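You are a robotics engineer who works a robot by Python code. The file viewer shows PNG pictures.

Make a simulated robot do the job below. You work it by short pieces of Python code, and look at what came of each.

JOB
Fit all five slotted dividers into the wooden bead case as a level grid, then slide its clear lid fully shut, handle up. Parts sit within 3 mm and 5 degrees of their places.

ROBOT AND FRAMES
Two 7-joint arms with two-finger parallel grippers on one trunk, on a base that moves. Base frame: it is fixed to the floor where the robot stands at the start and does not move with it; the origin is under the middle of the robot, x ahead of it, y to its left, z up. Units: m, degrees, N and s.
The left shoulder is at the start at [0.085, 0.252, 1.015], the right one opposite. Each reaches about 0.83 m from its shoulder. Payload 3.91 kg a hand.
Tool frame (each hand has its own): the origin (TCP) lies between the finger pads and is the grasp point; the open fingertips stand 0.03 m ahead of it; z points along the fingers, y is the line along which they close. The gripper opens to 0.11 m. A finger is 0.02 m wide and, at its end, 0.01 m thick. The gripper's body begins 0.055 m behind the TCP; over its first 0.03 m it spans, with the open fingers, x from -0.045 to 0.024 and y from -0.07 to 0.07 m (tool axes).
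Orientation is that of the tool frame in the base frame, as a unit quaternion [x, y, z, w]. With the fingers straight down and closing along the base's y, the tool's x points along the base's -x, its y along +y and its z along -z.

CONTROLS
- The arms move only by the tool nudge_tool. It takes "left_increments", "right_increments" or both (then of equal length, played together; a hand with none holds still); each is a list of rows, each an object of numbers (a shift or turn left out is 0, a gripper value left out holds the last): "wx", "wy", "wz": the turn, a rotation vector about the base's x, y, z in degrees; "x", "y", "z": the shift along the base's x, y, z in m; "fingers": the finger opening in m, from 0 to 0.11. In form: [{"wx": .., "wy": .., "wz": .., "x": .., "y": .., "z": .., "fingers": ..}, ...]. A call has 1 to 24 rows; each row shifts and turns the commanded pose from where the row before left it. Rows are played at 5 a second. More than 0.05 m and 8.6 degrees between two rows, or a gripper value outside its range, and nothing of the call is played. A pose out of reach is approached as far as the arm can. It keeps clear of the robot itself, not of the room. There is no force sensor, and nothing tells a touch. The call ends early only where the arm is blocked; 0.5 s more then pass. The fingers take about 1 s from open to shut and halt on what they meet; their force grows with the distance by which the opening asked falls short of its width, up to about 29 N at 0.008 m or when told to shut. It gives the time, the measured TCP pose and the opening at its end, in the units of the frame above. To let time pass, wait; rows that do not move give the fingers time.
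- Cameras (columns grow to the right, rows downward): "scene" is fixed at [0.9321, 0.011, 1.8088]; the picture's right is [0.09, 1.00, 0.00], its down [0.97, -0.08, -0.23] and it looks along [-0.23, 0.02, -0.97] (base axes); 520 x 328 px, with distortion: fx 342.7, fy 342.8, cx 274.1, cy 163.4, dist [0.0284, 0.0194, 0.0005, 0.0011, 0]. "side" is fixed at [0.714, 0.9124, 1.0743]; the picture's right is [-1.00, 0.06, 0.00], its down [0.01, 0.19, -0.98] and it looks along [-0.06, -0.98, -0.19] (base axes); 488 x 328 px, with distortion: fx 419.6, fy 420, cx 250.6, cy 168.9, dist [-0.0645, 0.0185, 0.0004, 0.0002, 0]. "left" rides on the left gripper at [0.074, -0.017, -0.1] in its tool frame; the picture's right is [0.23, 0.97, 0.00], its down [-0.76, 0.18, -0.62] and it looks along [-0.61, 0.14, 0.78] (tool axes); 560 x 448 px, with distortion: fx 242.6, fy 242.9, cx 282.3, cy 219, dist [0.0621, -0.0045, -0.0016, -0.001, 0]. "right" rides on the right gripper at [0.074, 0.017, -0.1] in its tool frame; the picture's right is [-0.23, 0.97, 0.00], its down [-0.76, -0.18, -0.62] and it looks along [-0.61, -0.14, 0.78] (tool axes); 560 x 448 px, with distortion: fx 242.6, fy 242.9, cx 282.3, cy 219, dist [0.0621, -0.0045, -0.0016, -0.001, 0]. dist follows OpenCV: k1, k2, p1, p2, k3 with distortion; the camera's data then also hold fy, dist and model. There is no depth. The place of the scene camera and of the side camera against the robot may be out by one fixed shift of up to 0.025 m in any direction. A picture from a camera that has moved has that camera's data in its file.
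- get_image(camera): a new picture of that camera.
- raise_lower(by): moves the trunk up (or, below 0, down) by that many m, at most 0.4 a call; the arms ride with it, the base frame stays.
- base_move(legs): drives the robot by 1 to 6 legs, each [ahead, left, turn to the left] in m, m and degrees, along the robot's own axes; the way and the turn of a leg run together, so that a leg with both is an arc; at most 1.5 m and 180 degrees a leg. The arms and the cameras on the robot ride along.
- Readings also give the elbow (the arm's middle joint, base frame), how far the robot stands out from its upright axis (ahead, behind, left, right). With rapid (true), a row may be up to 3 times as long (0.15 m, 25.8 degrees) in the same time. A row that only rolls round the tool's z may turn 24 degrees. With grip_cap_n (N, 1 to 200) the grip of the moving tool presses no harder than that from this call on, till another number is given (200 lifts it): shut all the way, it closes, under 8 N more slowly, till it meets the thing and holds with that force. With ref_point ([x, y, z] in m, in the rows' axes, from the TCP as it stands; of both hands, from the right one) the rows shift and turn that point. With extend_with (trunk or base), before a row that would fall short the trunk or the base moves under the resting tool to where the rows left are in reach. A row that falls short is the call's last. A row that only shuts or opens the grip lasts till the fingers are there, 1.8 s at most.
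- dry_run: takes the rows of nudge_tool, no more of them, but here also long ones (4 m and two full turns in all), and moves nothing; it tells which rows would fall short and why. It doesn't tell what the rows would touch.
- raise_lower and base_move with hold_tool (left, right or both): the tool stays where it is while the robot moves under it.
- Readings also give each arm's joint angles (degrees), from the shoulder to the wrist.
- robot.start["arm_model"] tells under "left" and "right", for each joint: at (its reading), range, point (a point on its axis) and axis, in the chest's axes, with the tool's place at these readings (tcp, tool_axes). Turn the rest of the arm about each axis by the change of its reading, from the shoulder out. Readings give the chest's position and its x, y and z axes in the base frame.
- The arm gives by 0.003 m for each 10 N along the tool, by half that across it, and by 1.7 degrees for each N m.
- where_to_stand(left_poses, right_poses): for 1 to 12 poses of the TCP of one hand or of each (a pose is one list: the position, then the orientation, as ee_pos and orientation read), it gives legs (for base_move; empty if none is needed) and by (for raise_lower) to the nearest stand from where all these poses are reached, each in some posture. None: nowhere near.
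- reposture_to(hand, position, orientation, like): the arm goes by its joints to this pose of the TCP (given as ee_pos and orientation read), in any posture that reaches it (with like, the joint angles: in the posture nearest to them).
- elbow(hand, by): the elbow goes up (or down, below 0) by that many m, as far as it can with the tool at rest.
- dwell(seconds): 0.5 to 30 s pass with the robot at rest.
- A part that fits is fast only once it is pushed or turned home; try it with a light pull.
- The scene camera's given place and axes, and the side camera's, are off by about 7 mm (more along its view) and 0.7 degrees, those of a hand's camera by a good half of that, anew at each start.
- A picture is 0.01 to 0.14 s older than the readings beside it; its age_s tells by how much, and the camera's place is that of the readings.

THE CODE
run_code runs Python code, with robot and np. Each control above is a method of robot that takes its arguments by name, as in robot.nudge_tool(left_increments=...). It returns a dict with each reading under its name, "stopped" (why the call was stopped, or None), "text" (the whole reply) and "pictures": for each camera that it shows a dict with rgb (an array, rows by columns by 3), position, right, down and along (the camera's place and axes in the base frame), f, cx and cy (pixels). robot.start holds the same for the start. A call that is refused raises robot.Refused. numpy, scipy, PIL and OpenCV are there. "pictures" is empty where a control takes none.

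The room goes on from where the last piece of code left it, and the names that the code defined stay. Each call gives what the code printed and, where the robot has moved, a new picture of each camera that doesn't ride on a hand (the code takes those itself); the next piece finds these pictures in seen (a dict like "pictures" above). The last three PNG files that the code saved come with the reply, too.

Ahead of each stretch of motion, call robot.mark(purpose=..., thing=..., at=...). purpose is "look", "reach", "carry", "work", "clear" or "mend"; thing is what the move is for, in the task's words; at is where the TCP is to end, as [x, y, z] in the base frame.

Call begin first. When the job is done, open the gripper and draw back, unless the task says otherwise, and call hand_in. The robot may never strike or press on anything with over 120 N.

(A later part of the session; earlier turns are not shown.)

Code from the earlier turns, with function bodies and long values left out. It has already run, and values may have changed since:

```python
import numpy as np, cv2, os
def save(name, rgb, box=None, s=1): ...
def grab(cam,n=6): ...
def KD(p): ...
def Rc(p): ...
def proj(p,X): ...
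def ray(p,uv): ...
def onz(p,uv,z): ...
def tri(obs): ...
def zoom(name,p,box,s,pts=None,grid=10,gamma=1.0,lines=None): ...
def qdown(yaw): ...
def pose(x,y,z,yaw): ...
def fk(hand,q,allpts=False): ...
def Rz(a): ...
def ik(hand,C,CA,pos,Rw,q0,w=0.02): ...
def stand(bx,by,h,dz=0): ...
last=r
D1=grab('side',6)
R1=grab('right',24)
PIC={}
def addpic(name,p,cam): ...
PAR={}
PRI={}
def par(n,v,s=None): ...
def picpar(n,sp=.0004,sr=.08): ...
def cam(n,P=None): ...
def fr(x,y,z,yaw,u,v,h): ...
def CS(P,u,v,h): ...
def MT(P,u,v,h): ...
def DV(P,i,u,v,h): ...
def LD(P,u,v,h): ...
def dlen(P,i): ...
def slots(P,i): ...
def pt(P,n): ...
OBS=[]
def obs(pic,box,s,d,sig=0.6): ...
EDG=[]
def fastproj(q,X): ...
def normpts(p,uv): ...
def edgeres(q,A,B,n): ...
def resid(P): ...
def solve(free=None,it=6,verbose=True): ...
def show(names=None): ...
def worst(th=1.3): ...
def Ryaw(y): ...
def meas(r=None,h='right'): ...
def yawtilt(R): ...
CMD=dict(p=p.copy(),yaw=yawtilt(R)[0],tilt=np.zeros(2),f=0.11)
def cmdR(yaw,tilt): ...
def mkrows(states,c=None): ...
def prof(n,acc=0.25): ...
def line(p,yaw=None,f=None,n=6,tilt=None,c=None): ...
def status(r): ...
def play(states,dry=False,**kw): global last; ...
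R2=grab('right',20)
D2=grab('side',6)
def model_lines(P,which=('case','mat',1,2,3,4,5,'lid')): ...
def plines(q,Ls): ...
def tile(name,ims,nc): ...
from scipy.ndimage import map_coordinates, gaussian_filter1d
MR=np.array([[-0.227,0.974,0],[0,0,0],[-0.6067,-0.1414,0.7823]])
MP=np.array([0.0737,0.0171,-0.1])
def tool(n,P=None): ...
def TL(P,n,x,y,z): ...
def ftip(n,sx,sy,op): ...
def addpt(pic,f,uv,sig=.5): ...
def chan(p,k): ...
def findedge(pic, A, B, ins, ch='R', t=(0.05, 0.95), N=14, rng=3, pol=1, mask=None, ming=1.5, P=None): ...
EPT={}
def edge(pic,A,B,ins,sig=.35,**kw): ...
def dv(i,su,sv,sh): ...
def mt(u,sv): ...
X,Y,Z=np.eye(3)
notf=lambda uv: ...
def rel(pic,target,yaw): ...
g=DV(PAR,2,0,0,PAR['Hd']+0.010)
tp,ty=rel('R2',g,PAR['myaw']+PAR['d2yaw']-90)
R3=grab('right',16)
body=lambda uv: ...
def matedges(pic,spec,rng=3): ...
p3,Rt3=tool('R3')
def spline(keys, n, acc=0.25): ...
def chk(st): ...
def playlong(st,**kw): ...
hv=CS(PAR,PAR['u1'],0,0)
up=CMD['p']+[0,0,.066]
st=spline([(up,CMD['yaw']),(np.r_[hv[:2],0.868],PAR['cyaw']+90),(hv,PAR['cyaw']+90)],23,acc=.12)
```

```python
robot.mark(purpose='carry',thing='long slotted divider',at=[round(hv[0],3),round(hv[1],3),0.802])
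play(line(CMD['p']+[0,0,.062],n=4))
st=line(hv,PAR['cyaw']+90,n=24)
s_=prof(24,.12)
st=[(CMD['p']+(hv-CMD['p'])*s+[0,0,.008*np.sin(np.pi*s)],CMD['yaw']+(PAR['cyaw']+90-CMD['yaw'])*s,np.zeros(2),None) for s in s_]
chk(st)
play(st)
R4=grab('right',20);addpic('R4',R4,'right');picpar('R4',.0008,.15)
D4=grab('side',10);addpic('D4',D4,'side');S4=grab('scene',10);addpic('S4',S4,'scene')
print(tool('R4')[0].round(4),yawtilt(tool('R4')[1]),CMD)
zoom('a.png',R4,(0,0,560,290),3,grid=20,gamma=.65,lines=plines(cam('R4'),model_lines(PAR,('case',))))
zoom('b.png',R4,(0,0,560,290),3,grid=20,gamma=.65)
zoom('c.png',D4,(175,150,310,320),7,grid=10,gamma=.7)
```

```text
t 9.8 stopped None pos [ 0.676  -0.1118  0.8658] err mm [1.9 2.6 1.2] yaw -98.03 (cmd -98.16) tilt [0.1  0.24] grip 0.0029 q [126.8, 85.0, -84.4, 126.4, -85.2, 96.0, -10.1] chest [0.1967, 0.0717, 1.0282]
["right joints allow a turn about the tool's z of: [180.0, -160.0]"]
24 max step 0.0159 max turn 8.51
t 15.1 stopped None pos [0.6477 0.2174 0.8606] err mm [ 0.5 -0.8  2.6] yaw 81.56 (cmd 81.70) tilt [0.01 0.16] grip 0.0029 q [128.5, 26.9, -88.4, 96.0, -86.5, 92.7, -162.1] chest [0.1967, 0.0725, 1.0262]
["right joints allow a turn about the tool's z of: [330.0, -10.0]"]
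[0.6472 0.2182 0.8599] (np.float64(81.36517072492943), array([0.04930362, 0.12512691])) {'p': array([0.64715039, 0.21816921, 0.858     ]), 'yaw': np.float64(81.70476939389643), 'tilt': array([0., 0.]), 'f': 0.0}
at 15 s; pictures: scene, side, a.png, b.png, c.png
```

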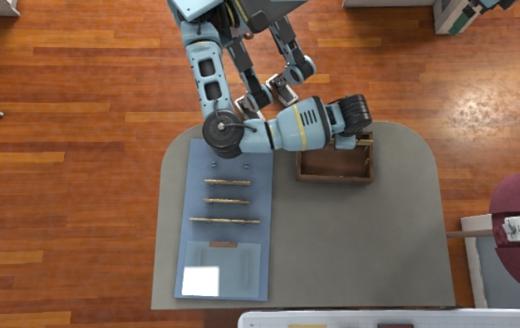

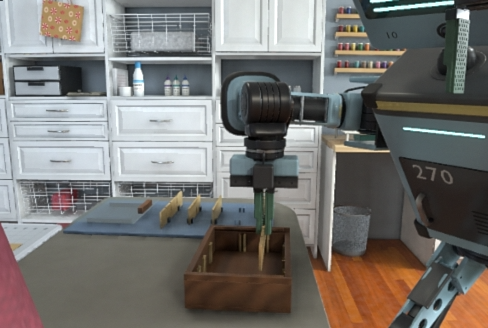

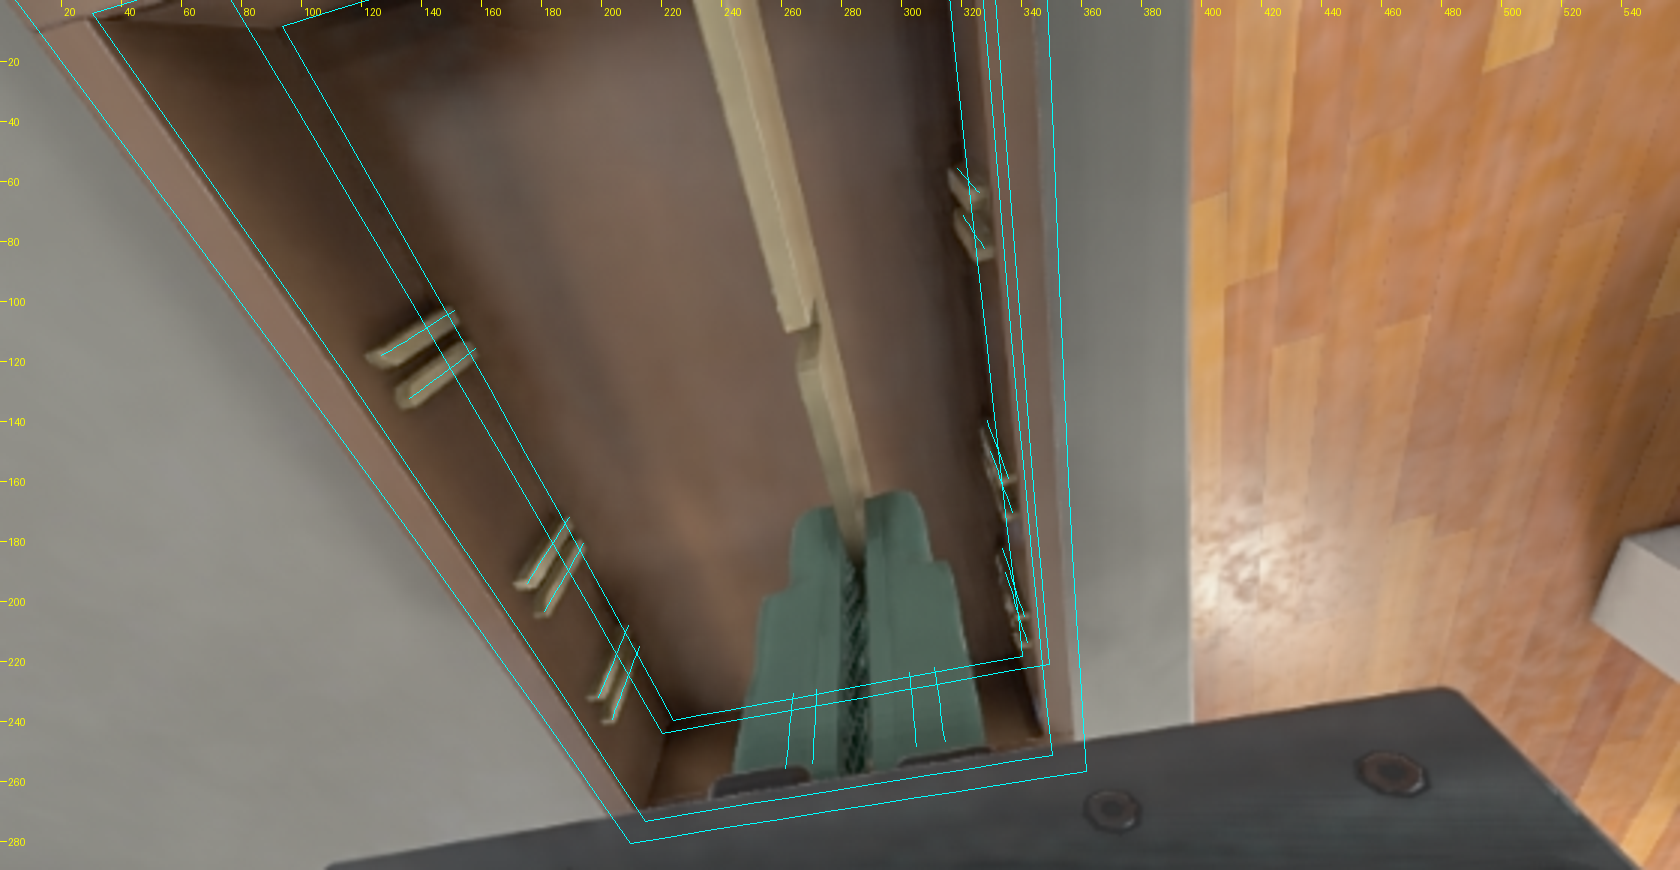

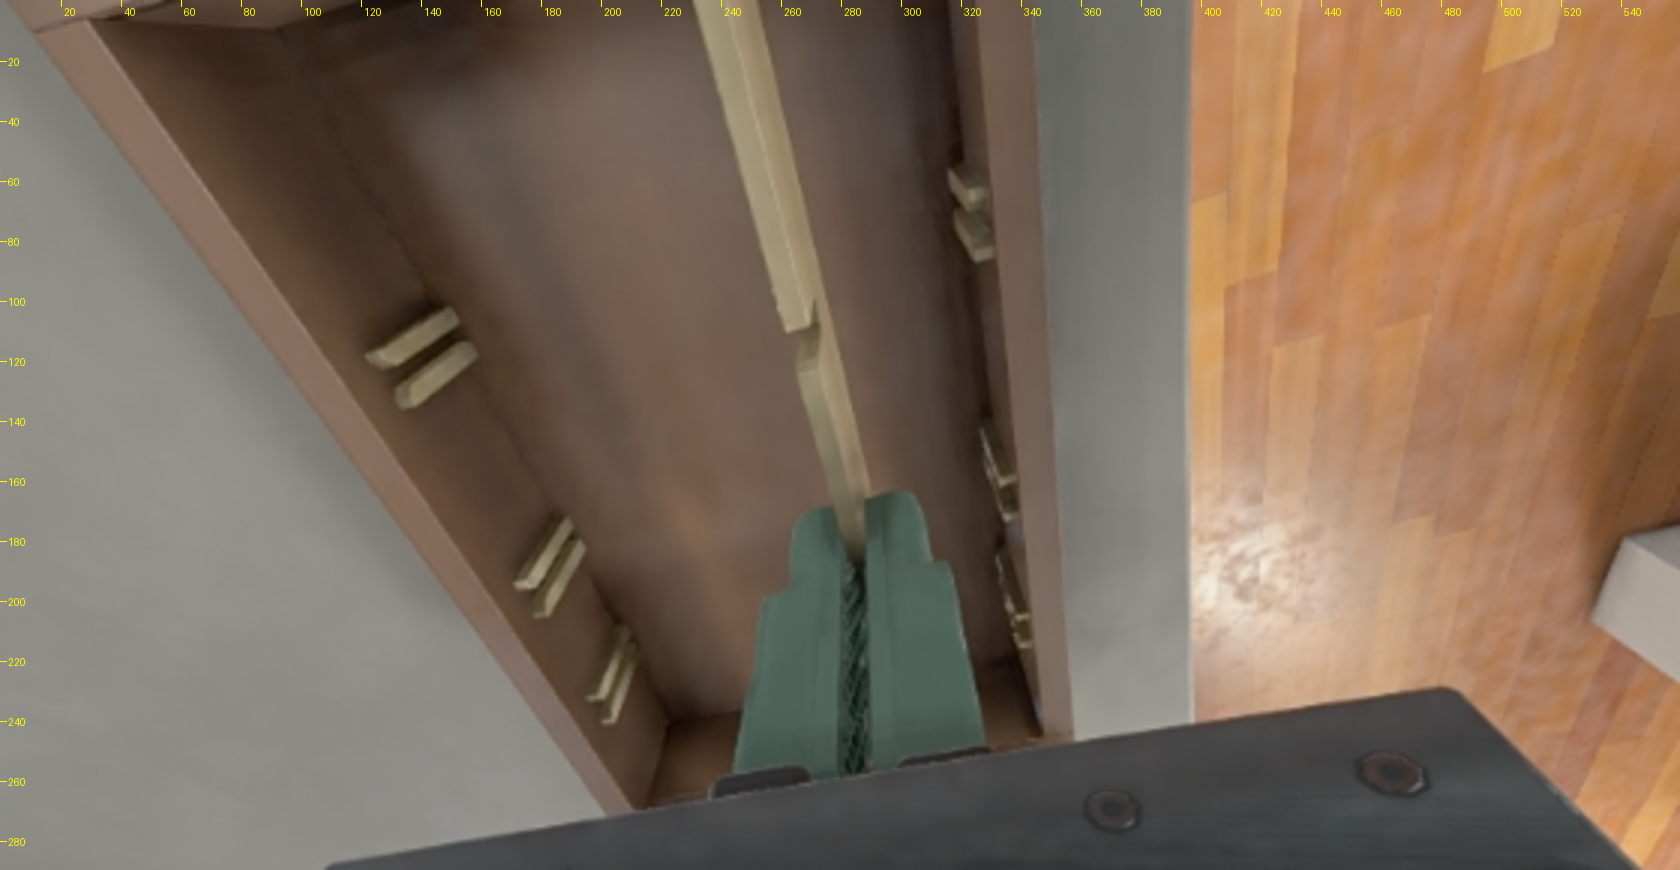

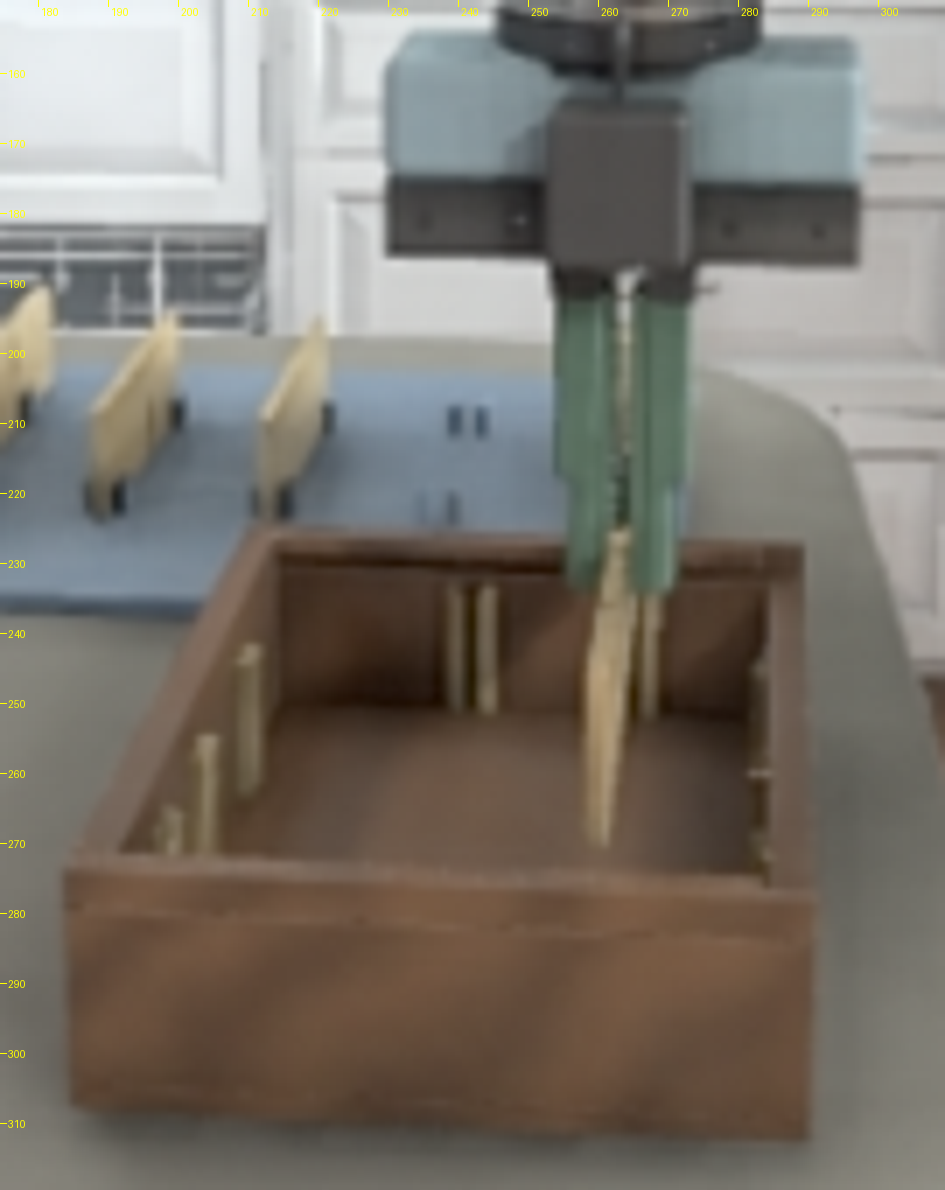

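```python
def findridge(pic,A,B,ch='R',t=(.2,.8),N=5,rng=2.5,hw=(.8,5),ming=1.5,mask=None):
    q=cam(pic);I=chan(PIC[pic],ch);a,b=pt(PAR,A),pt(PAR,B);out=[]
    for s in np.linspace(*t,N):
        Xp=a+(b-a)*s;uv=fastproj(q,Xp)[0];d=fastproj(q,Xp+(b-a)*1e-3)[0]-uv;d/=np.linalg.norm(d);nrm=np.array([-d[1],d[0]])
        if not(3<uv[0]<I.shape[1]-4 and 3<uv[1]<I.shape[0]-4) or (mask is not None and not mask(uv)): continue
        L=rng+hw[1]+2;o=np.arange(-L,L+.01,.1);pr=0
        for k in(-1,0,1):
            xy=uv+o[:,None]*nrm+k*d;pr=pr+map_coordinates(I,[xy[:,1],xy[:,0]],order=3,prefilter=False,mode='nearest')/3
        gr=gaussian_filter1d(pr,3,order=1,mode='nearest')*10
        Sg=np.minimum(gr[:,None],1e9)-gr[None,:];c=(o[:,None]+o[None,:])/2;w=(o[None,:]-o[:,None])/2
        Sg[(np.abs(c)>rng)|(w<hw[0])|(w>hw[1])]=-1e9;i,j=np.unravel_index(np.argmax(Sg),Sg.shape)
        if gr[i]<ming or -gr[j]<ming or abs(c[i,j])>rng-.15: continue
        out.append(uv+c[i,j]*nrm)
    return np.array(out)
def ridge(pic,A,B,sig=.35,**kw):
    e=findridge(pic,A,B,**kw)
    if len(e)>=2: EDG.append((pic,A,B,normpts(PIC[pic],e),sig*max(1,np.sqrt(len(e)/2))));EPT.setdefault(pic,[]).extend(e)
    return e
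def cs(su,sv,h,ou=0,ov=0):
    return lambda P:CS(P,su*(P['a']+ou*P['w']),sv*(P['b']+ov*P['w']),P[h] if isinstance(h,str) else h)
def heldpar(tag,pic,i):
    p,R=tool(pic);c=R.T@(DV(PAR,i,0,0,PAR['Hd'])-p);ax=R.T@(DV(PAR,i,0,1,0)-DV(PAR,i,0,0,0));print('held',c.round(4),ax.round(4))
    par(tag+'x',c[0],.0005);par(tag+'y',0,.0004);par(tag+'z',c[2],.0005);par(tag+'yaw',0,.3);par(tag+'pdeg',np.degrees(ax[2]),.2);par(tag+'rdeg',0,.5)
def HT(P,tag,u,v,h):
    d=P['Hd']-h
    return np.array([P[tag+'x']+v-d*np.radians(P[tag+'pdeg']),P[tag+'y']+u+np.radians(P[tag+'yaw'])*v+np.radians(P[tag+'rdeg'])*(d-.01),P[tag+'z']+d+np.radians(P[tag+'pdeg'])*v])
def HD(P,tag,pic,u,v,h): return TL(P,pic,*HT(P,tag,u,v,h))
def hd(tag,pic,i,su,sv,sh): return lambda P:HD(P,tag,pic,su*P['td']/2,sv*dlen(P,i),sh*P['Hd'])
def incase(Xw,P=None):
    P=P or PAR;return Rz(-P['cyaw'])@(Xw-np.array([P['cx'],P['cy'],P['zt']]))
def report(tag,pic,i):
    for sv in(1,0,-1): print(sv,'bottom',(incase(hd(tag,pic,i,0,sv,0)(PAR))*1000).round(2),'top',(incase(hd(tag,pic,i,0,sv,1)(PAR))*1000).round(2))
heldpar('g2','R3',2)
obs('R4',(0,0),3,dict(far_1a_t=(378,359),far_1b_t=(406,402),far_2a_t=(524,585),far_2b_t=(542,613),far_3a_t=(596,699),far_3b_t=(610,720),near_1a_t=(978,198),near_1b_t=(983,254),C_floor=(668,722),D_top=(34,33),D_itop=(86,20)),.9)
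solve(it=2)
fing=lambda uv: not(240<uv[0]<332 and uv[1]>158) and body(uv)
edge('R4',cs(1,-1,'H',1),cs(1,1,'H',1),X,ch='B',mask=body)
edge('R4',cs(1,-1,'H'),cs(1,1,'H'),X,mask=body)
edge('R4',cs(-1,-1,'hn',1),cs(-1,1,'hn',1),-X,ch='B',mask=body,rng=4)
edge('R4',cs(-1,-1,'hn'),cs(-1,1,'hn'),-X,mask=body,t=(.4,.52),N=4,rng=4)
edge('R4',cs(-1,-1,'hn'),cs(-1,1,'hn'),-X,mask=body,t=(.1,.22),N=4,rng=4)
for k in '123':
    for s in 'ab': ridge('R4',f'far_{k}{s}_t',f'far_{k}{s}_b',hw=(1,5) if k=='1' else (1,3.3),rng=2)
# earlier pictures of the case
m1=lambda uv: uv[0]<378 or (uv[1]>207 and uv[0]<398 and body(uv))
edge('R1',cs(1,-1,'H',1),cs(1,1,'H',1),X,ch='B',mask=body,rng=2)
edge('R1',cs(1,-1,'H'),cs(1,1,'H'),X,mask=body,rng=2)
edge('R1',cs(-1,-1,'hn'),cs(-1,1,'hn'),-X,mask=m1,rng=2,N=20)
edge('R1',cs(-1,-1,0,1),cs(-1,1,0,1),X,ch='RB',mask=m1,rng=2,sig=.5)
edge('R1',cs(-1,1,'H',0,1),cs(1,1,'H',0,1),Y,ch='B',mask=m1,rng=2)
edge('R1',cs(-1,-1,'H'),cs(1,-1,'H'),-Y,t=(.65,.95),N=6,rng=2)
for wl,ks in(('far','123'),('py','12')):
    for k in ks:
        for s in 'ab': ridge('R1',f'{wl}_{k}{s}_t',f'{wl}_{k}{s}_b',hw=(.8,2.3),rng=1.3,N=4)
for k in '12':
    for s in 'ab': ridge('D0',f'my_{k}{s}_t',f'my_{k}{s}_b',hw=(.8,2),rng=1.3,sig=.2)
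edge('D0',cs(1,1,0,1,1),cs(1,1,'H',1,1),X,ch='B',rng=2,N=6,t=(.3,.9))
edge('D0',cs(-1,1,0,1,1),cs(-1,1,'H',1,1),-X,ch='B',rng=2,N=6,t=(.3,.9))
edge('D0',cs(1,-1,'H',1,1),cs(1,1,'H',1,1),X,ch='B',rng=2,N=8,t=(.35,.9))
edge('D0',cs(1,-1,'H'),cs(1,1,'H'),X,rng=2,N=8)
# held divider
ty_=tool('R4')[1][:,1]
edge('R4',hd('g2','R4',2,-1,1,1),hd('g2','R4',2,-1,0,1),ty_,t=(.2,.8),N=12,rng=4,ch='G')
edge('R4',hd('g2','R4',2,1,1,0),hd('g2','R4',2,1,0,0),-ty_,t=(.2,.85),N=12,rng=4,ch='G')
addpt('R4',lambda P:HD(P,'g2','R4',0,-P['v1'],P['Hd']),(801.5/3-.5,351/3-.5),.8)
ridge('D4',hd('g2','R4',2,0,-1,1),hd('g2','R4',2,0,-1,0),t=(.75,.9),N=3,hw=(.8,2.5),sig=.4)
addpt('D4',hd('g2','R4',2,0,-1,0),(174.5+598/7,149.5+847/7),.6)
solve(it=3);show([k for k in PAR if not k[0] in 'Ldlm' and not k.startswith('left')]);worst(1.6)
report('g2','R4',2)
def heldlines(tag,pic,i):
    Ls=[]
    for su in(-1,1):
        c=[hd(tag,pic,i,su,sv,sh)(PAR) for sv,sh in((-1,0),(-1,1),(1,1),(1,0))]
        Ls+=list(zip(c,c[1:]+c[:1]))
    return Ls
zoom('a.png',R4,(0,0,400,290),4,grid=20,gamma=.65,lines=plines(cam('R4'),model_lines(PAR,('case',))+heldlines('g2','R4',2)),pts=EPT['R4'])
zoom('b.png',R1,(225,105,410,255),8,gamma=0.6,lines=plines(cam('R1'),model_lines(PAR,('case',))),pts=EPT['R1'])
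zoom('c.png',D4,(175,200,310,320),9,grid=10,gamma=.7,lines=plines(cam('D4'),model_lines(PAR,('case',))+heldlines('g2','R4',2)),pts=EPT.get('D4',[])+EPT['D0'])
```

```text
held [ 0.0012 -0.0009  0.0118] [ 1.e+00 -1.e-03 -8.e-04]
rms 1.6091682756134962 763
rms 1.4067709391137846 1015
scene_p0=-20.89(5.51) scene_r0=-0.18(0.33) scene_p1=2.03(6.10) scene_r1=-0.84(0.29) scene_p2=-1.47(2.37) scene_r2=-0.44(0.12) side_p0=-0.38(1.92) side_r0=0.26(0.09) side_p1=-2.90(1.53) side_r1=-0.32(0.12) side_p2=16.56(2.35) side_r2=0.23(0.11) right_p0=-2.07(0.30) right_r0=0.34(0.10) right_p1=1.64(0.41) right_r1=0.46(0.10) right_p2=-4.52(0.57) right_r2=-0.07(0.09) R0_p0=0.54(0.70) R0_r0=0.05(0.11) R0_p1=0.21(0.70) R0_r1=-0.10(0.10) R0_p2=0.22(0.69) R0_r2=-0.03(0.10) R1_p0=1.07(0.58) R1_r0=-0.08(0.10) R1_p1=-0.02(0.59) R1_r1=0.07(0.09) R1_p2=-0.32(0.51) R1_r2=-0.05(0.08) cx=678.86(0.63) cy=213.79(0.60) cyaw=-8.35(0.12) zt=748.46(0.96) a=69.61(0.21) b=104.49(0.28) w=9.61(0.13) H=55.29(0.58) zf=4.78(0.65) hn=45.76(0.99) zr=43.32(0.58) u1=-31.48(0.26) u2=14.14(0.24) v1=-43.96(0.21) v2=18.05(0.22) v3=61.95(0.28) g=4.44(0.06) e=2.70(0.19) zm=5.18(0.79) Hd=39.37(0.36) td=3.96(0.19) cl=0.82(0.21) hw=39.97(0.42) h0=2.15(0.91) h1=14.02(0.96) hh=14.26(0.88) R2_p0=0.46(0.53) R2_r0=0.12(0.12) R2_p1=0.24(0.54) R2_r1=-0.06(0.10) R2_p2=-0.20(0.49) R2_r2=0.05(0.09) fw=9.71(0.15) fz=29.94(0.45) fo=0.90(0.18) R3_p0=0.11(0.53) R3_r0=-0.03(0.12) R3_p1=0.47(0.52) R3_r1=0.00(0.11) R3_p2=0.62(0.50) R3_r2=0.10(0.09) R4_p0=0.22(0.60) R4_r0=0.03(0.11) R4_p1=-0.36(0.58) R4_r1=-0.09(0.12) R4_p2=-0.31(0.58) R4_r2=0.05(0.11) g2x=0.75(0.35) g2y=0.46(0.18) g2z=11.84(0.46) g2yaw=-0.19(0.15) g2pdeg=-0.07(0.20) g2rdeg=-0.22(0.29)
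R1 far_3a_b [-1.  -1.8]
R1 d1_bm [2.7 0.1]
R2 d2_s3 [-0.7 -2.1]
R4 D_top [-22.4 -28.9]
1 bottom [ -32.98 -104.99   60.29] top [ -33.02 -104.99   99.66]
0 bottom [-32.99  -1.32  60.28] top [-33.03  -1.32  99.65]
-1 bottom [-32.99 102.35  60.28] top [-33.04 102.35  99.65]
at 15 s; pictures: a.png, b.png, c.png
```

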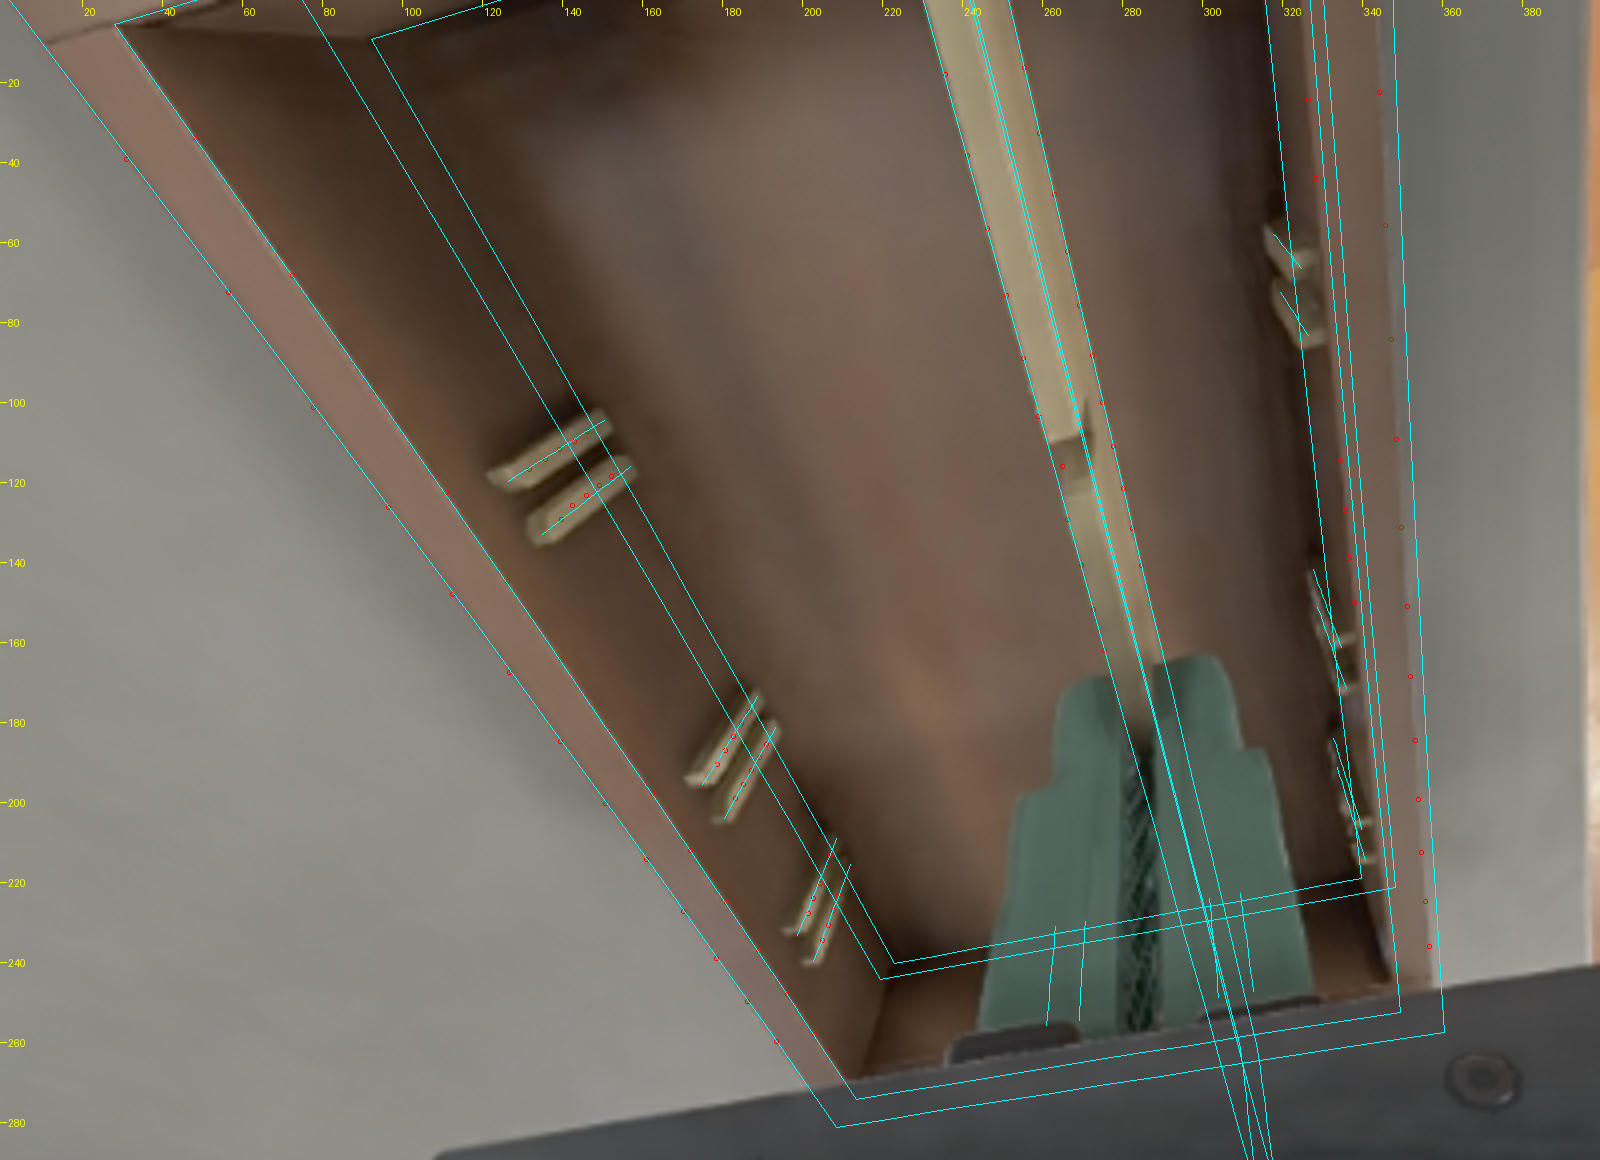

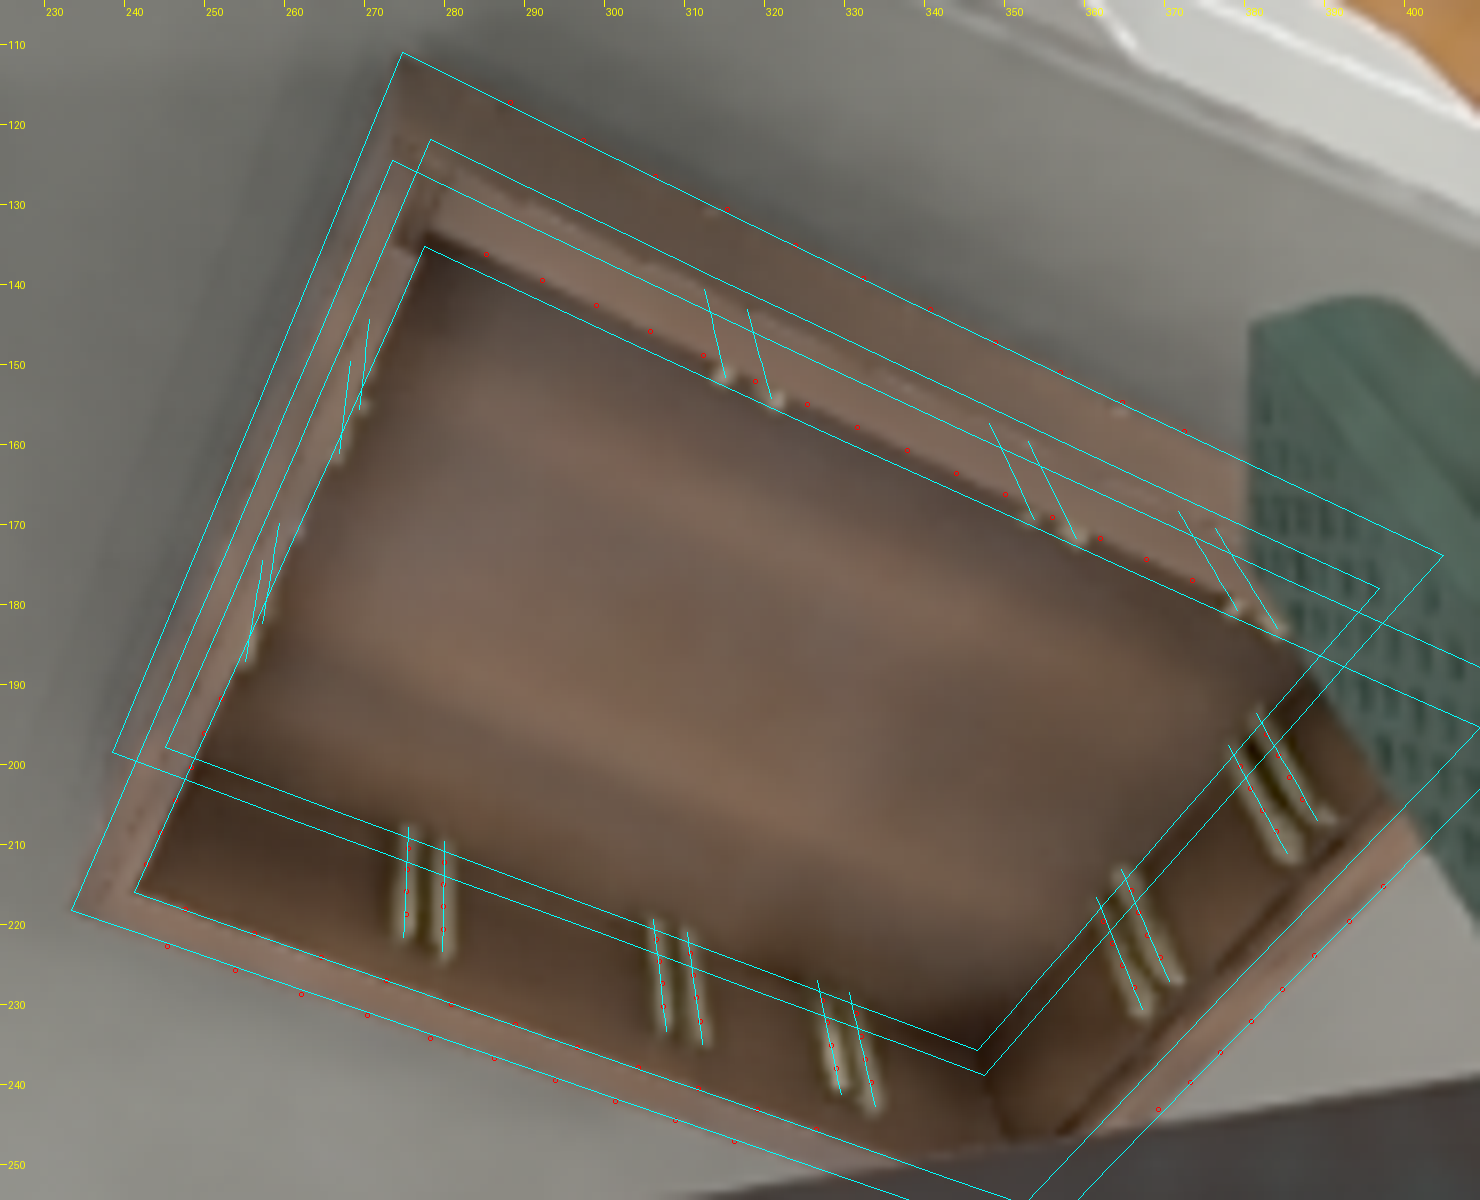

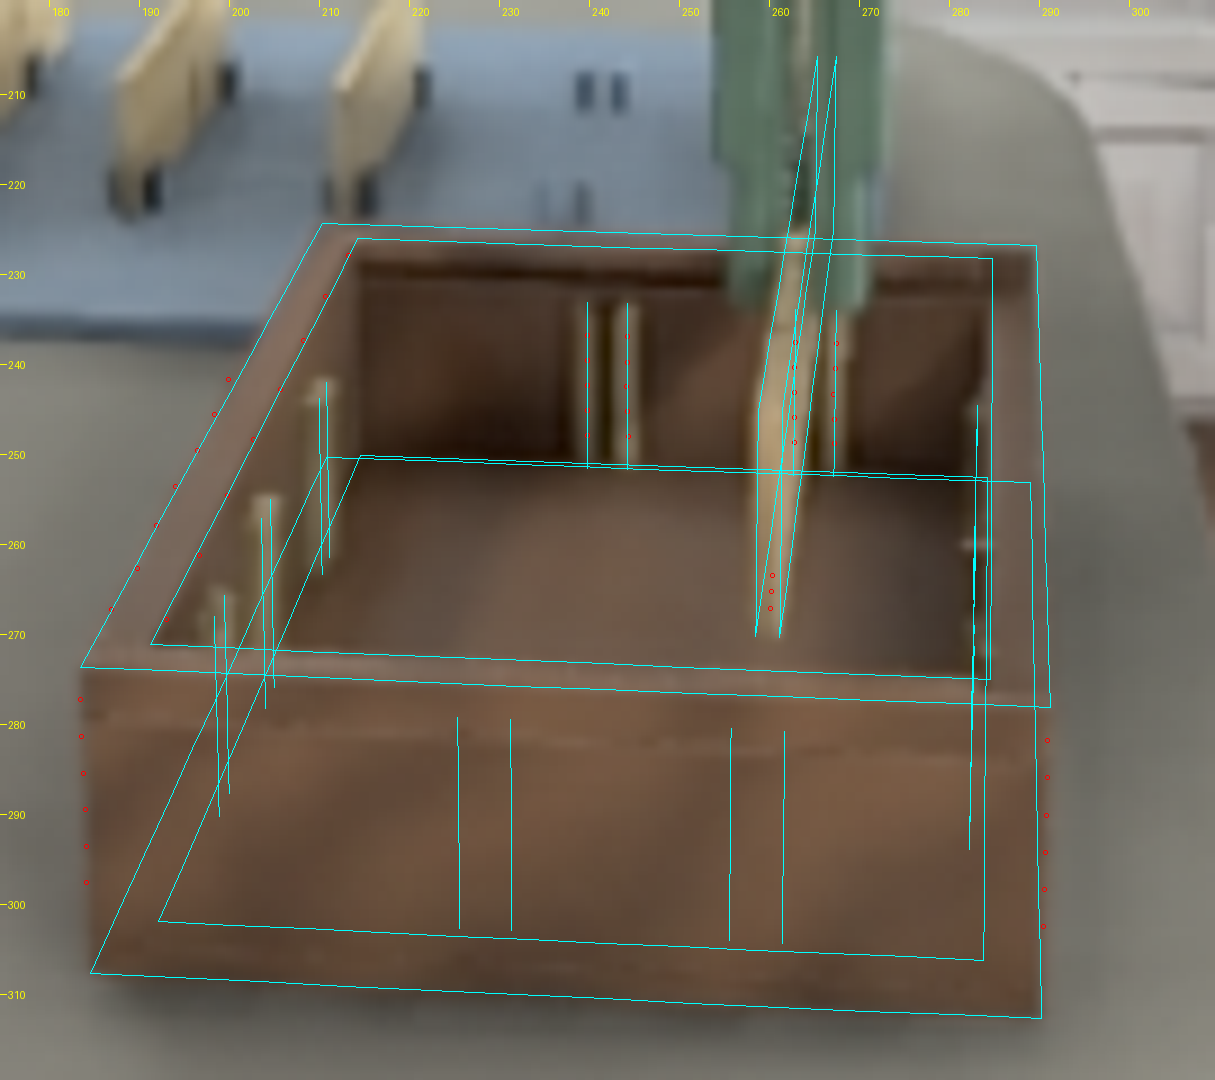

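```python
OBS[:]=[o for o in OBS if not(o[0]=='R4' and o[1]=='D_top')]
solve(it=2);report('g2','R4',2);show(['u1','u2','v1','v2','v3','g','a','b','H','zr','zf','hn','cl','g2x','g2y','g2z','g2yaw'])
PLACED=[]
def boxes(P):
    a,b,w,H,hn=P['a'],P['b'],P['w'],P['H'],P['hn']
    B=[((a,-b-w,0),(a+w,b+w,H)),((-a-w,-b-w,0),(-a,b+w,hn)),((-a-w,b,0),(a+w,b+w,H)),((-a-w,-b-w,0),(a+w,-b,H))]
    for k in PLACED:
        t=.0035
        B.append(((P[k]-t,-b,0),(P[k]+t,b,P['zf']+P['Hd']+.001)) if k[0]=='u' else ((-a,P[k]-t,0),(a,P[k]+t,P['zf']+P['Hd']+.001)))
    return B
def hitbox(o,d,lo,hi):
    with np.errstate(divide='ignore',invalid='ignore'):
        t1=(np.array(lo)-o)/d;t2=(np.array(hi)-o)/d
    tn=np.minimum(t1,t2).max();tf=np.maximum(t1,t2).min();return tn<tf and tf>0 and tn<1
def visible(pic,Xw,held=None,margin=3):
    q=cam(pic);uv=fastproj(q,Xw)[0];Xc=Rc(q)@(Xw-q['position'])
    if Xc[2]<.02 or np.hypot(Xc[0],Xc[1])>1.6*Xc[2] or not(4<uv[0]<555 and 4<uv[1]<443) or not body(uv) or (uv[0]>=490 and uv[1]>220+(uv[0]-490)*.8): return False
    o=incase(q['position']);x=incase(Xw);d=x-o;d=d*(1-.003/np.linalg.norm(d))
    if any(hitbox(o,d,*b) for b in boxes(PAR)): return False
    p,R=tool(pic);o=R.T@(q['position']-p);d=R.T@(Xw-q['position']);op=PIC[pic].get('open',.003)/2
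    for s in(-1,1):
        lo,hi=sorted((s*(op-.003),s*(op+.018)))
        if hitbox(o,d,(-.013,lo,-.07),(.013,hi,.033)): return False
    if held:
        tag,i=held;l=dlen(PAR,i)+.003
        if hitbox(o,d,(-l,-.005,PAR[tag+'z']-.002),(l,.005,PAR[tag+'z']+PAR['Hd']+.002)): return False
    return True
def vismask(pic,A,B,held):
    q=cam(pic);a,b=pt(PAR,A),pt(PAR,B);Xs=a+(b-a)*np.linspace(0,1,41)[:,None];uv=fastproj(q,Xs);v=np.array([visible(pic,x,held) for x in Xs])
    def m(u):
        j=np.argmin(np.linalg.norm(uv-u,axis=1));return bool(v[max(0,j-1):j+2].all())
    return m if v.sum()>2 else None
def caseedges(pic,held=None,rng=3):
    q=cam(pic);c=incase(q['position']);U=Rz(PAR['cyaw'])@X;V=Rz(PAR['cyaw'])@Y;a,b,w=PAR['a'],PAR['b'],PAR['w']
    def E(A,B,ins,**kw):
        m=vismask(pic,A,B,held)
        if m: edge(pic,A,B,ins,mask=m,rng=rng,N=18,**kw)
    for s,h in((1,'H'),(-1,'hn')):
        if s*c[0]<a+w-.004: E(cs(s,-1,h,1),cs(s,1,h,1),s*U,ch='B',ming=3)
        elif s*c[0]>a+w+.01: E(cs(s,-1,0,1),cs(s,1,0,1),-s*U,ch='RB',sig=.6)
        E(cs(s,-1,h),cs(s,1,h),s*U,ming=3,sig=.45)
    for s in(1,-1):
        if s*c[1]<b+w-.004: E(cs(-1,s,'H',0,1),cs(1,s,'H',0,1),s*V,ch='B',ming=3,t=(.1,.95))
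        elif s*c[1]>b+w+.01: E(cs(-1,s,0,0,1),cs(1,s,0,0,1),-s*V,ch='RB',sig=.6)
        if s*c[1]>b: E(cs(-1,s,'H'),cs(1,s,'H'),s*V,ming=3,sig=.45,t=(.1,.95))
    for wl,ks,dist in(('far','123',a-c[0]),('near','123',c[0]+a),('py','12',b-c[1]),('my','12',c[1]+b)):
        for k in ks:
            if (('v' if wl in('far','near') else 'u')+k) in PLACED: continue
            for s in 'ab':
                A,B=f'{wl}_{k}{s}_t',f'{wl}_{k}{s}_b';o=f"{wl}_{k}{'b' if s=='a' else 'a'}_t"
                if dist<.03: continue
                m=vismask(pic,A,B,held)
                if not m: continue
                ua,ub,uo=fastproj(q,np.array([pt(PAR,A),pt(PAR,B),pt(PAR,o)]));d=(ub-ua)/np.linalg.norm(ub-ua);sep=abs(d[0]*(uo-ua)[1]-d[1]*(uo-ua)[0])
                if sep<4 or np.linalg.norm(ub-ua)<10: continue
                ridge(pic,A,B,hw=(.8,min(6,.48*sep)),rng=min(rng,.35*sep),mask=m,sig=.45)
def droppic(pic):
    EDG[:]=[e for e in EDG if e[0]!=pic];EPT[pic]=[]
def heldedges(tag,pic,i,rng=3,tr=(.2,.8)):
    ty_=tool(pic)[1][:,1]
    edge(pic,hd(tag,pic,i,-1,1,1),hd(tag,pic,i,-1,0,1),ty_,t=tr,N=12,rng=rng,ch='G')
    edge(pic,hd(tag,pic,i,1,1,0),hd(tag,pic,i,1,0,0),-ty_,t=tr,N=12,rng=rng,ch='G')
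def solvelocal(pic,extra=(),it=4):
    global OBS,EDG,PIC
    O,E_,PC=OBS,EDG,PIC
    OBS=[o for o in O if o[0]==pic];EDG=[e for e in E_ if e[0]==pic];PIC={pic:PC[pic]}
    try: solve([f'{pic}_{k}{i}' for k in 'pr' for i in range(3)]+list(extra),it=it)
    finally: OBS,EDG,PIC=O,E_,PC
def look(name,n=16):
    p=grab('right',n);p['open']=last['right_grip_width'];addpic(name,p,'right');picpar(name,.0008,.15);return p
def fitcase(pic,held=None):
    for rng in(4,2):
        droppic(pic);caseedges(pic,held,rng);solvelocal(pic)
    print(pic,'tool',tool(pic)[0].round(4),'-cmd',((tool(pic)[0]-CMD['p'])*1000).round(2),yawtilt(tool(pic)[1]));show([f'{pic}_{k}{i}' for k in 'pr' for i in range(3)])
def correction(tag,pic,i,slot,hbot):
    A,B=[incase(hd(tag,pic,i,0,s,0)(PAR)) for s in(1,-1)];c=(A+B)/2;d=A-B
    tgt=np.array([PAR[slot],0,hbot]) if slot[0]=='u' else np.array([0,PAR[slot],hbot])
    ang=np.degrees(np.arctan2(d[1],d[0]));dy=((90 if slot[0]=='u' else 0)-ang+90)%180-90
    print('correction (case frame, mm)',((tgt-c)*1000).round(2),'yaw',round(dy,2),'end height diff',round(d[2]*1000,2))
    return CMD['p']+Rz(PAR['cyaw'])@(tgt-c),CMD['yaw']+dy
tp,ty=correction('g2','R4',2,'u1',.0565)
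play(line(tp,ty,n=2))
R5=look('R5');fitcase('R5',('g2',2));report('g2','R5',2)
zoom('a.png',R5,(0,0,400,290),4,grid=20,gamma=.65,lines=plines(cam('R5'),model_lines(PAR,('case',))+heldlines('g2','R5',2)),pts=EPT['R5'])
```

```text
rms 0.5977628884768406 1013
1 bottom [ -32.96 -104.98   60.26] top [ -32.99 -104.99   99.62]
0 bottom [-32.97  -1.31  60.26] top [-33.01  -1.31  99.63]
-1 bottom [-32.99 102.37  60.27] top [-33.03 102.37  99.63]
u1=-31.48(0.26) u2=14.14(0.24) v1=-43.94(0.21) v2=18.07(0.22) v3=61.96(0.28) g=4.44(0.06) a=69.59(0.21) b=104.48(0.28) H=55.28(0.58) zr=43.31(0.58) zf=4.78(0.65) hn=45.67(0.99) cl=0.81(0.21) g2x=0.76(0.35) g2y=0.46(0.18) g2z=11.83(0.46) g2yaw=-0.20(0.15)
correction (case frame, mm) [ 1.49  1.31 -3.76] yaw -0.01 end height diff -0.01
t 15.7 stopped None pos [0.6485 0.2193 0.8549] err mm [-0.3  0.1  0.7] yaw 81.40 (cmd 81.70) tilt [0.01 0.16] grip 0.0029 q [128.0, 26.6, -88.7, 95.5, -87.0, 92.4, -162.4] chest [0.1968, 0.0726, 1.0262]
["right joints allow a turn about the tool's z of: [330.0, -10.0]"]
rms 0.44026199943063904 92
rms 0.46156250672309634 92
R5 tool [0.648  0.22   0.8552] -cmd [-0.82  0.75  0.92] (np.float64(81.37870542627968), array([0.00038435, 0.27361004]))
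R5_p0=0.56(0.42) R5_p1=-1.09(0.42) R5_p2=-0.21(0.24) R5_r0=-0.08(0.11) R5_r1=-0.07(0.11) R5_r2=-0.16(0.10)
1 bottom [ -32.17 -102.85   55.68] top [ -32.13 -102.78   95.04]
0 bottom [-32.03   0.82  55.48] top [-31.99   0.9   94.85]
-1 bottom [-31.89 104.5   55.29] top [-31.85 104.57  94.65]
at 16 s; pictures: scene, side, a.png
```

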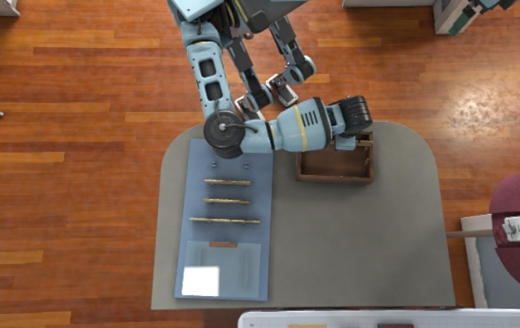

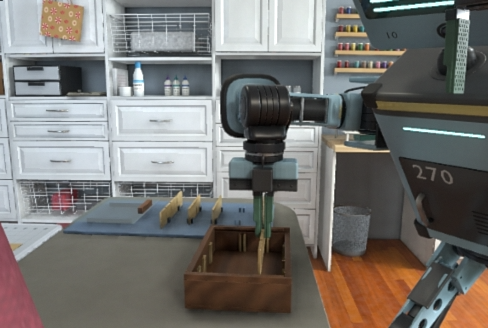

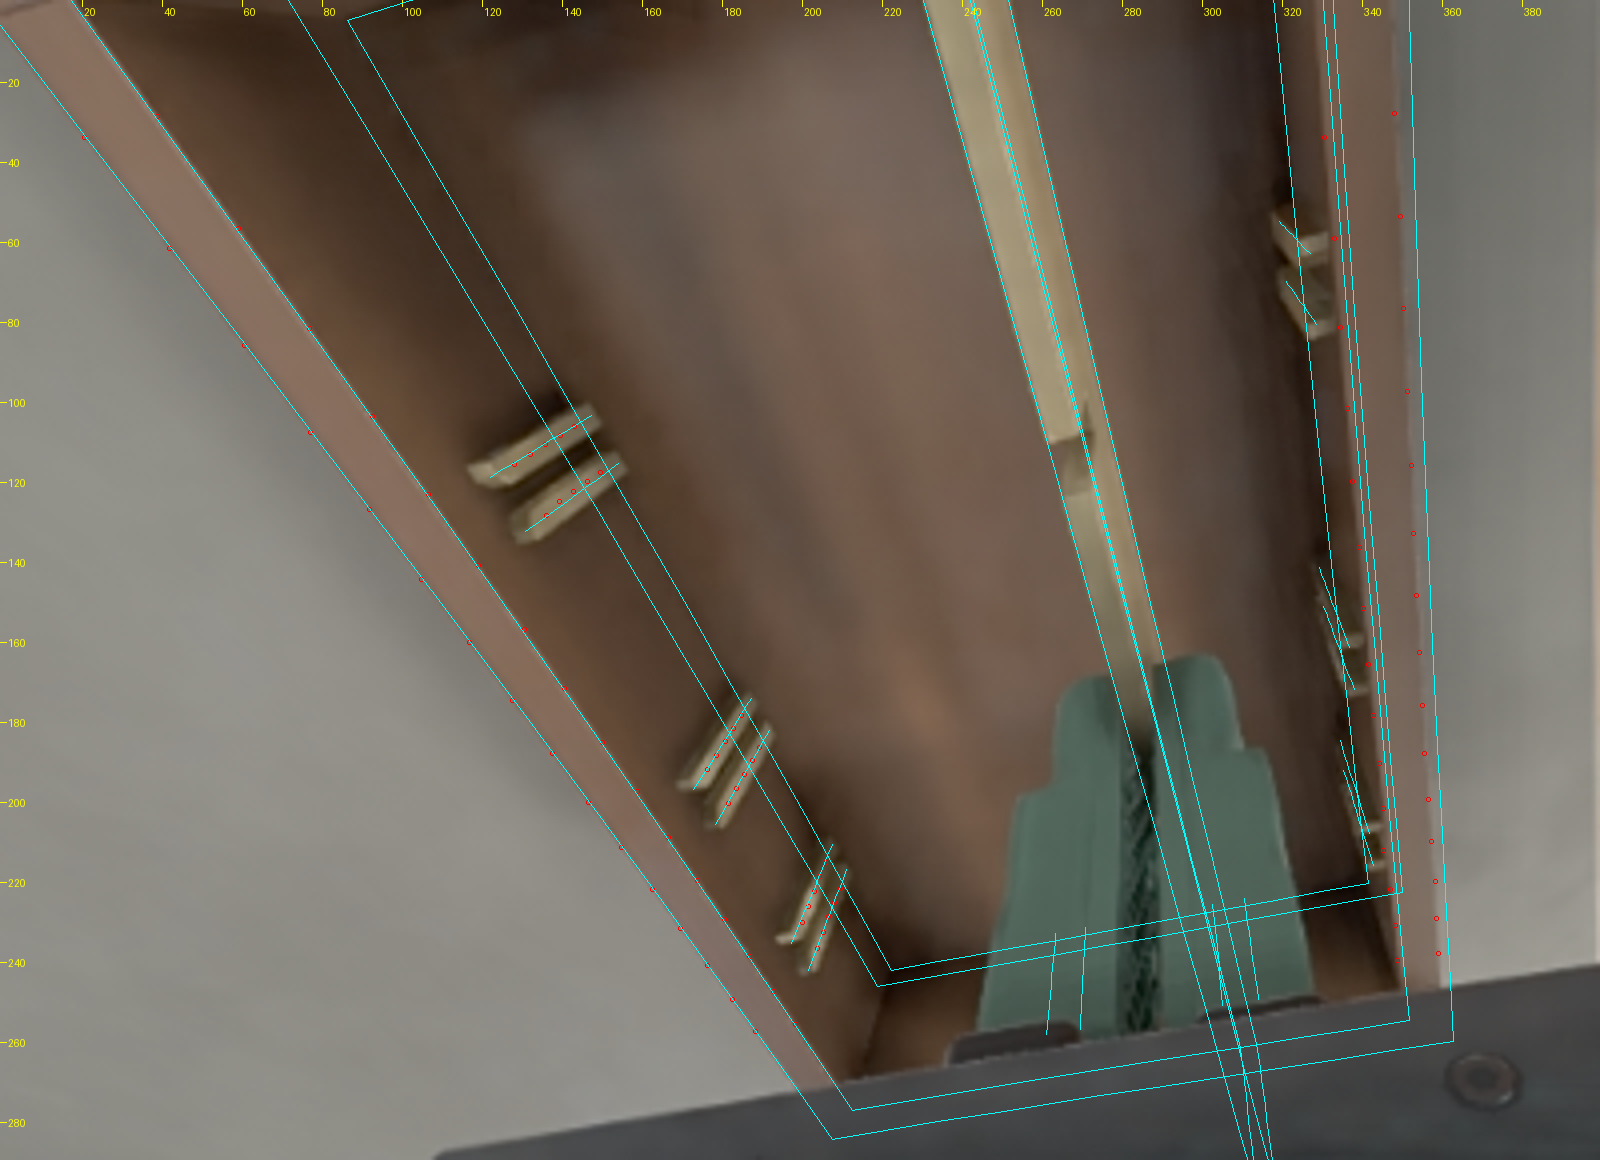

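```python
tp,ty=correction('g2','R5',2,'u1',.046)
play(line(tp,ty,n=3))
R6=look('R6');fitcase('R6',('g2',2));report('g2','R6',2)
D6=grab('side',8);addpic('D6',D6,'side')
zoom('a.png',R6,(0,0,400,290),4,grid=20,gamma=.65,lines=plines(cam('R6'),model_lines(PAR,('case',))+heldlines('g2','R6',2)),pts=EPT['R6'])
tile('b.png',[zoom(None,D6,(235,205,295,290),12,grid=10,gamma=.7),zoom(None,D6,(235,205,295,290),12,grid=10,gamma=.7,lines=plines(cam('D6'),model_lines(PAR,('case',))+heldlines('g2','R6',2)))],2)
```

```text
correction (case frame, mm) [ 0.54 -0.82 -9.48] yaw 0.08 end height diff 0.39
t 16.6 stopped None pos [0.6476 0.2183 0.8451] err mm [-1.6 -0.1  0.3] yaw 81.97 (cmd 81.77) tilt [0.09 0.08] grip 0.0029 q [127.0, 26.8, -89.1, 95.8, -87.9, 91.5, -162.8] chest [0.1968, 0.0726, 1.0262]
["right joints allow a turn about the tool's z of: [330.0, -10.0]"]
rms 0.48852993074482937 85
rms 0.4899298583495846 85
R6 tool [0.6478 0.2191 0.8449] -cmd [-1.45  0.74  0.18] (np.float64(81.90309211775299), array([0.06827124, 0.23885603]))
R6_p0=0.26(0.41) R6_p1=-0.05(0.41) R6_p2=-0.25(0.23) R6_r0=0.00(0.11) R6_r1=-0.02(0.11) R6_r2=-0.11(0.10)
1 bottom [ -31.26 -103.71   45.32] top [ -31.24 -103.69   84.69]
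0 bottom [-3.207e+01 -4.000e-02  4.526e+01] top [-3.205e+01 -2.000e-02  8.463e+01]
-1 bottom [-32.88 103.63  45.2 ] top [-32.86 103.65  84.57]
at 17 s; pictures: scene, side, a.png, b.png
```

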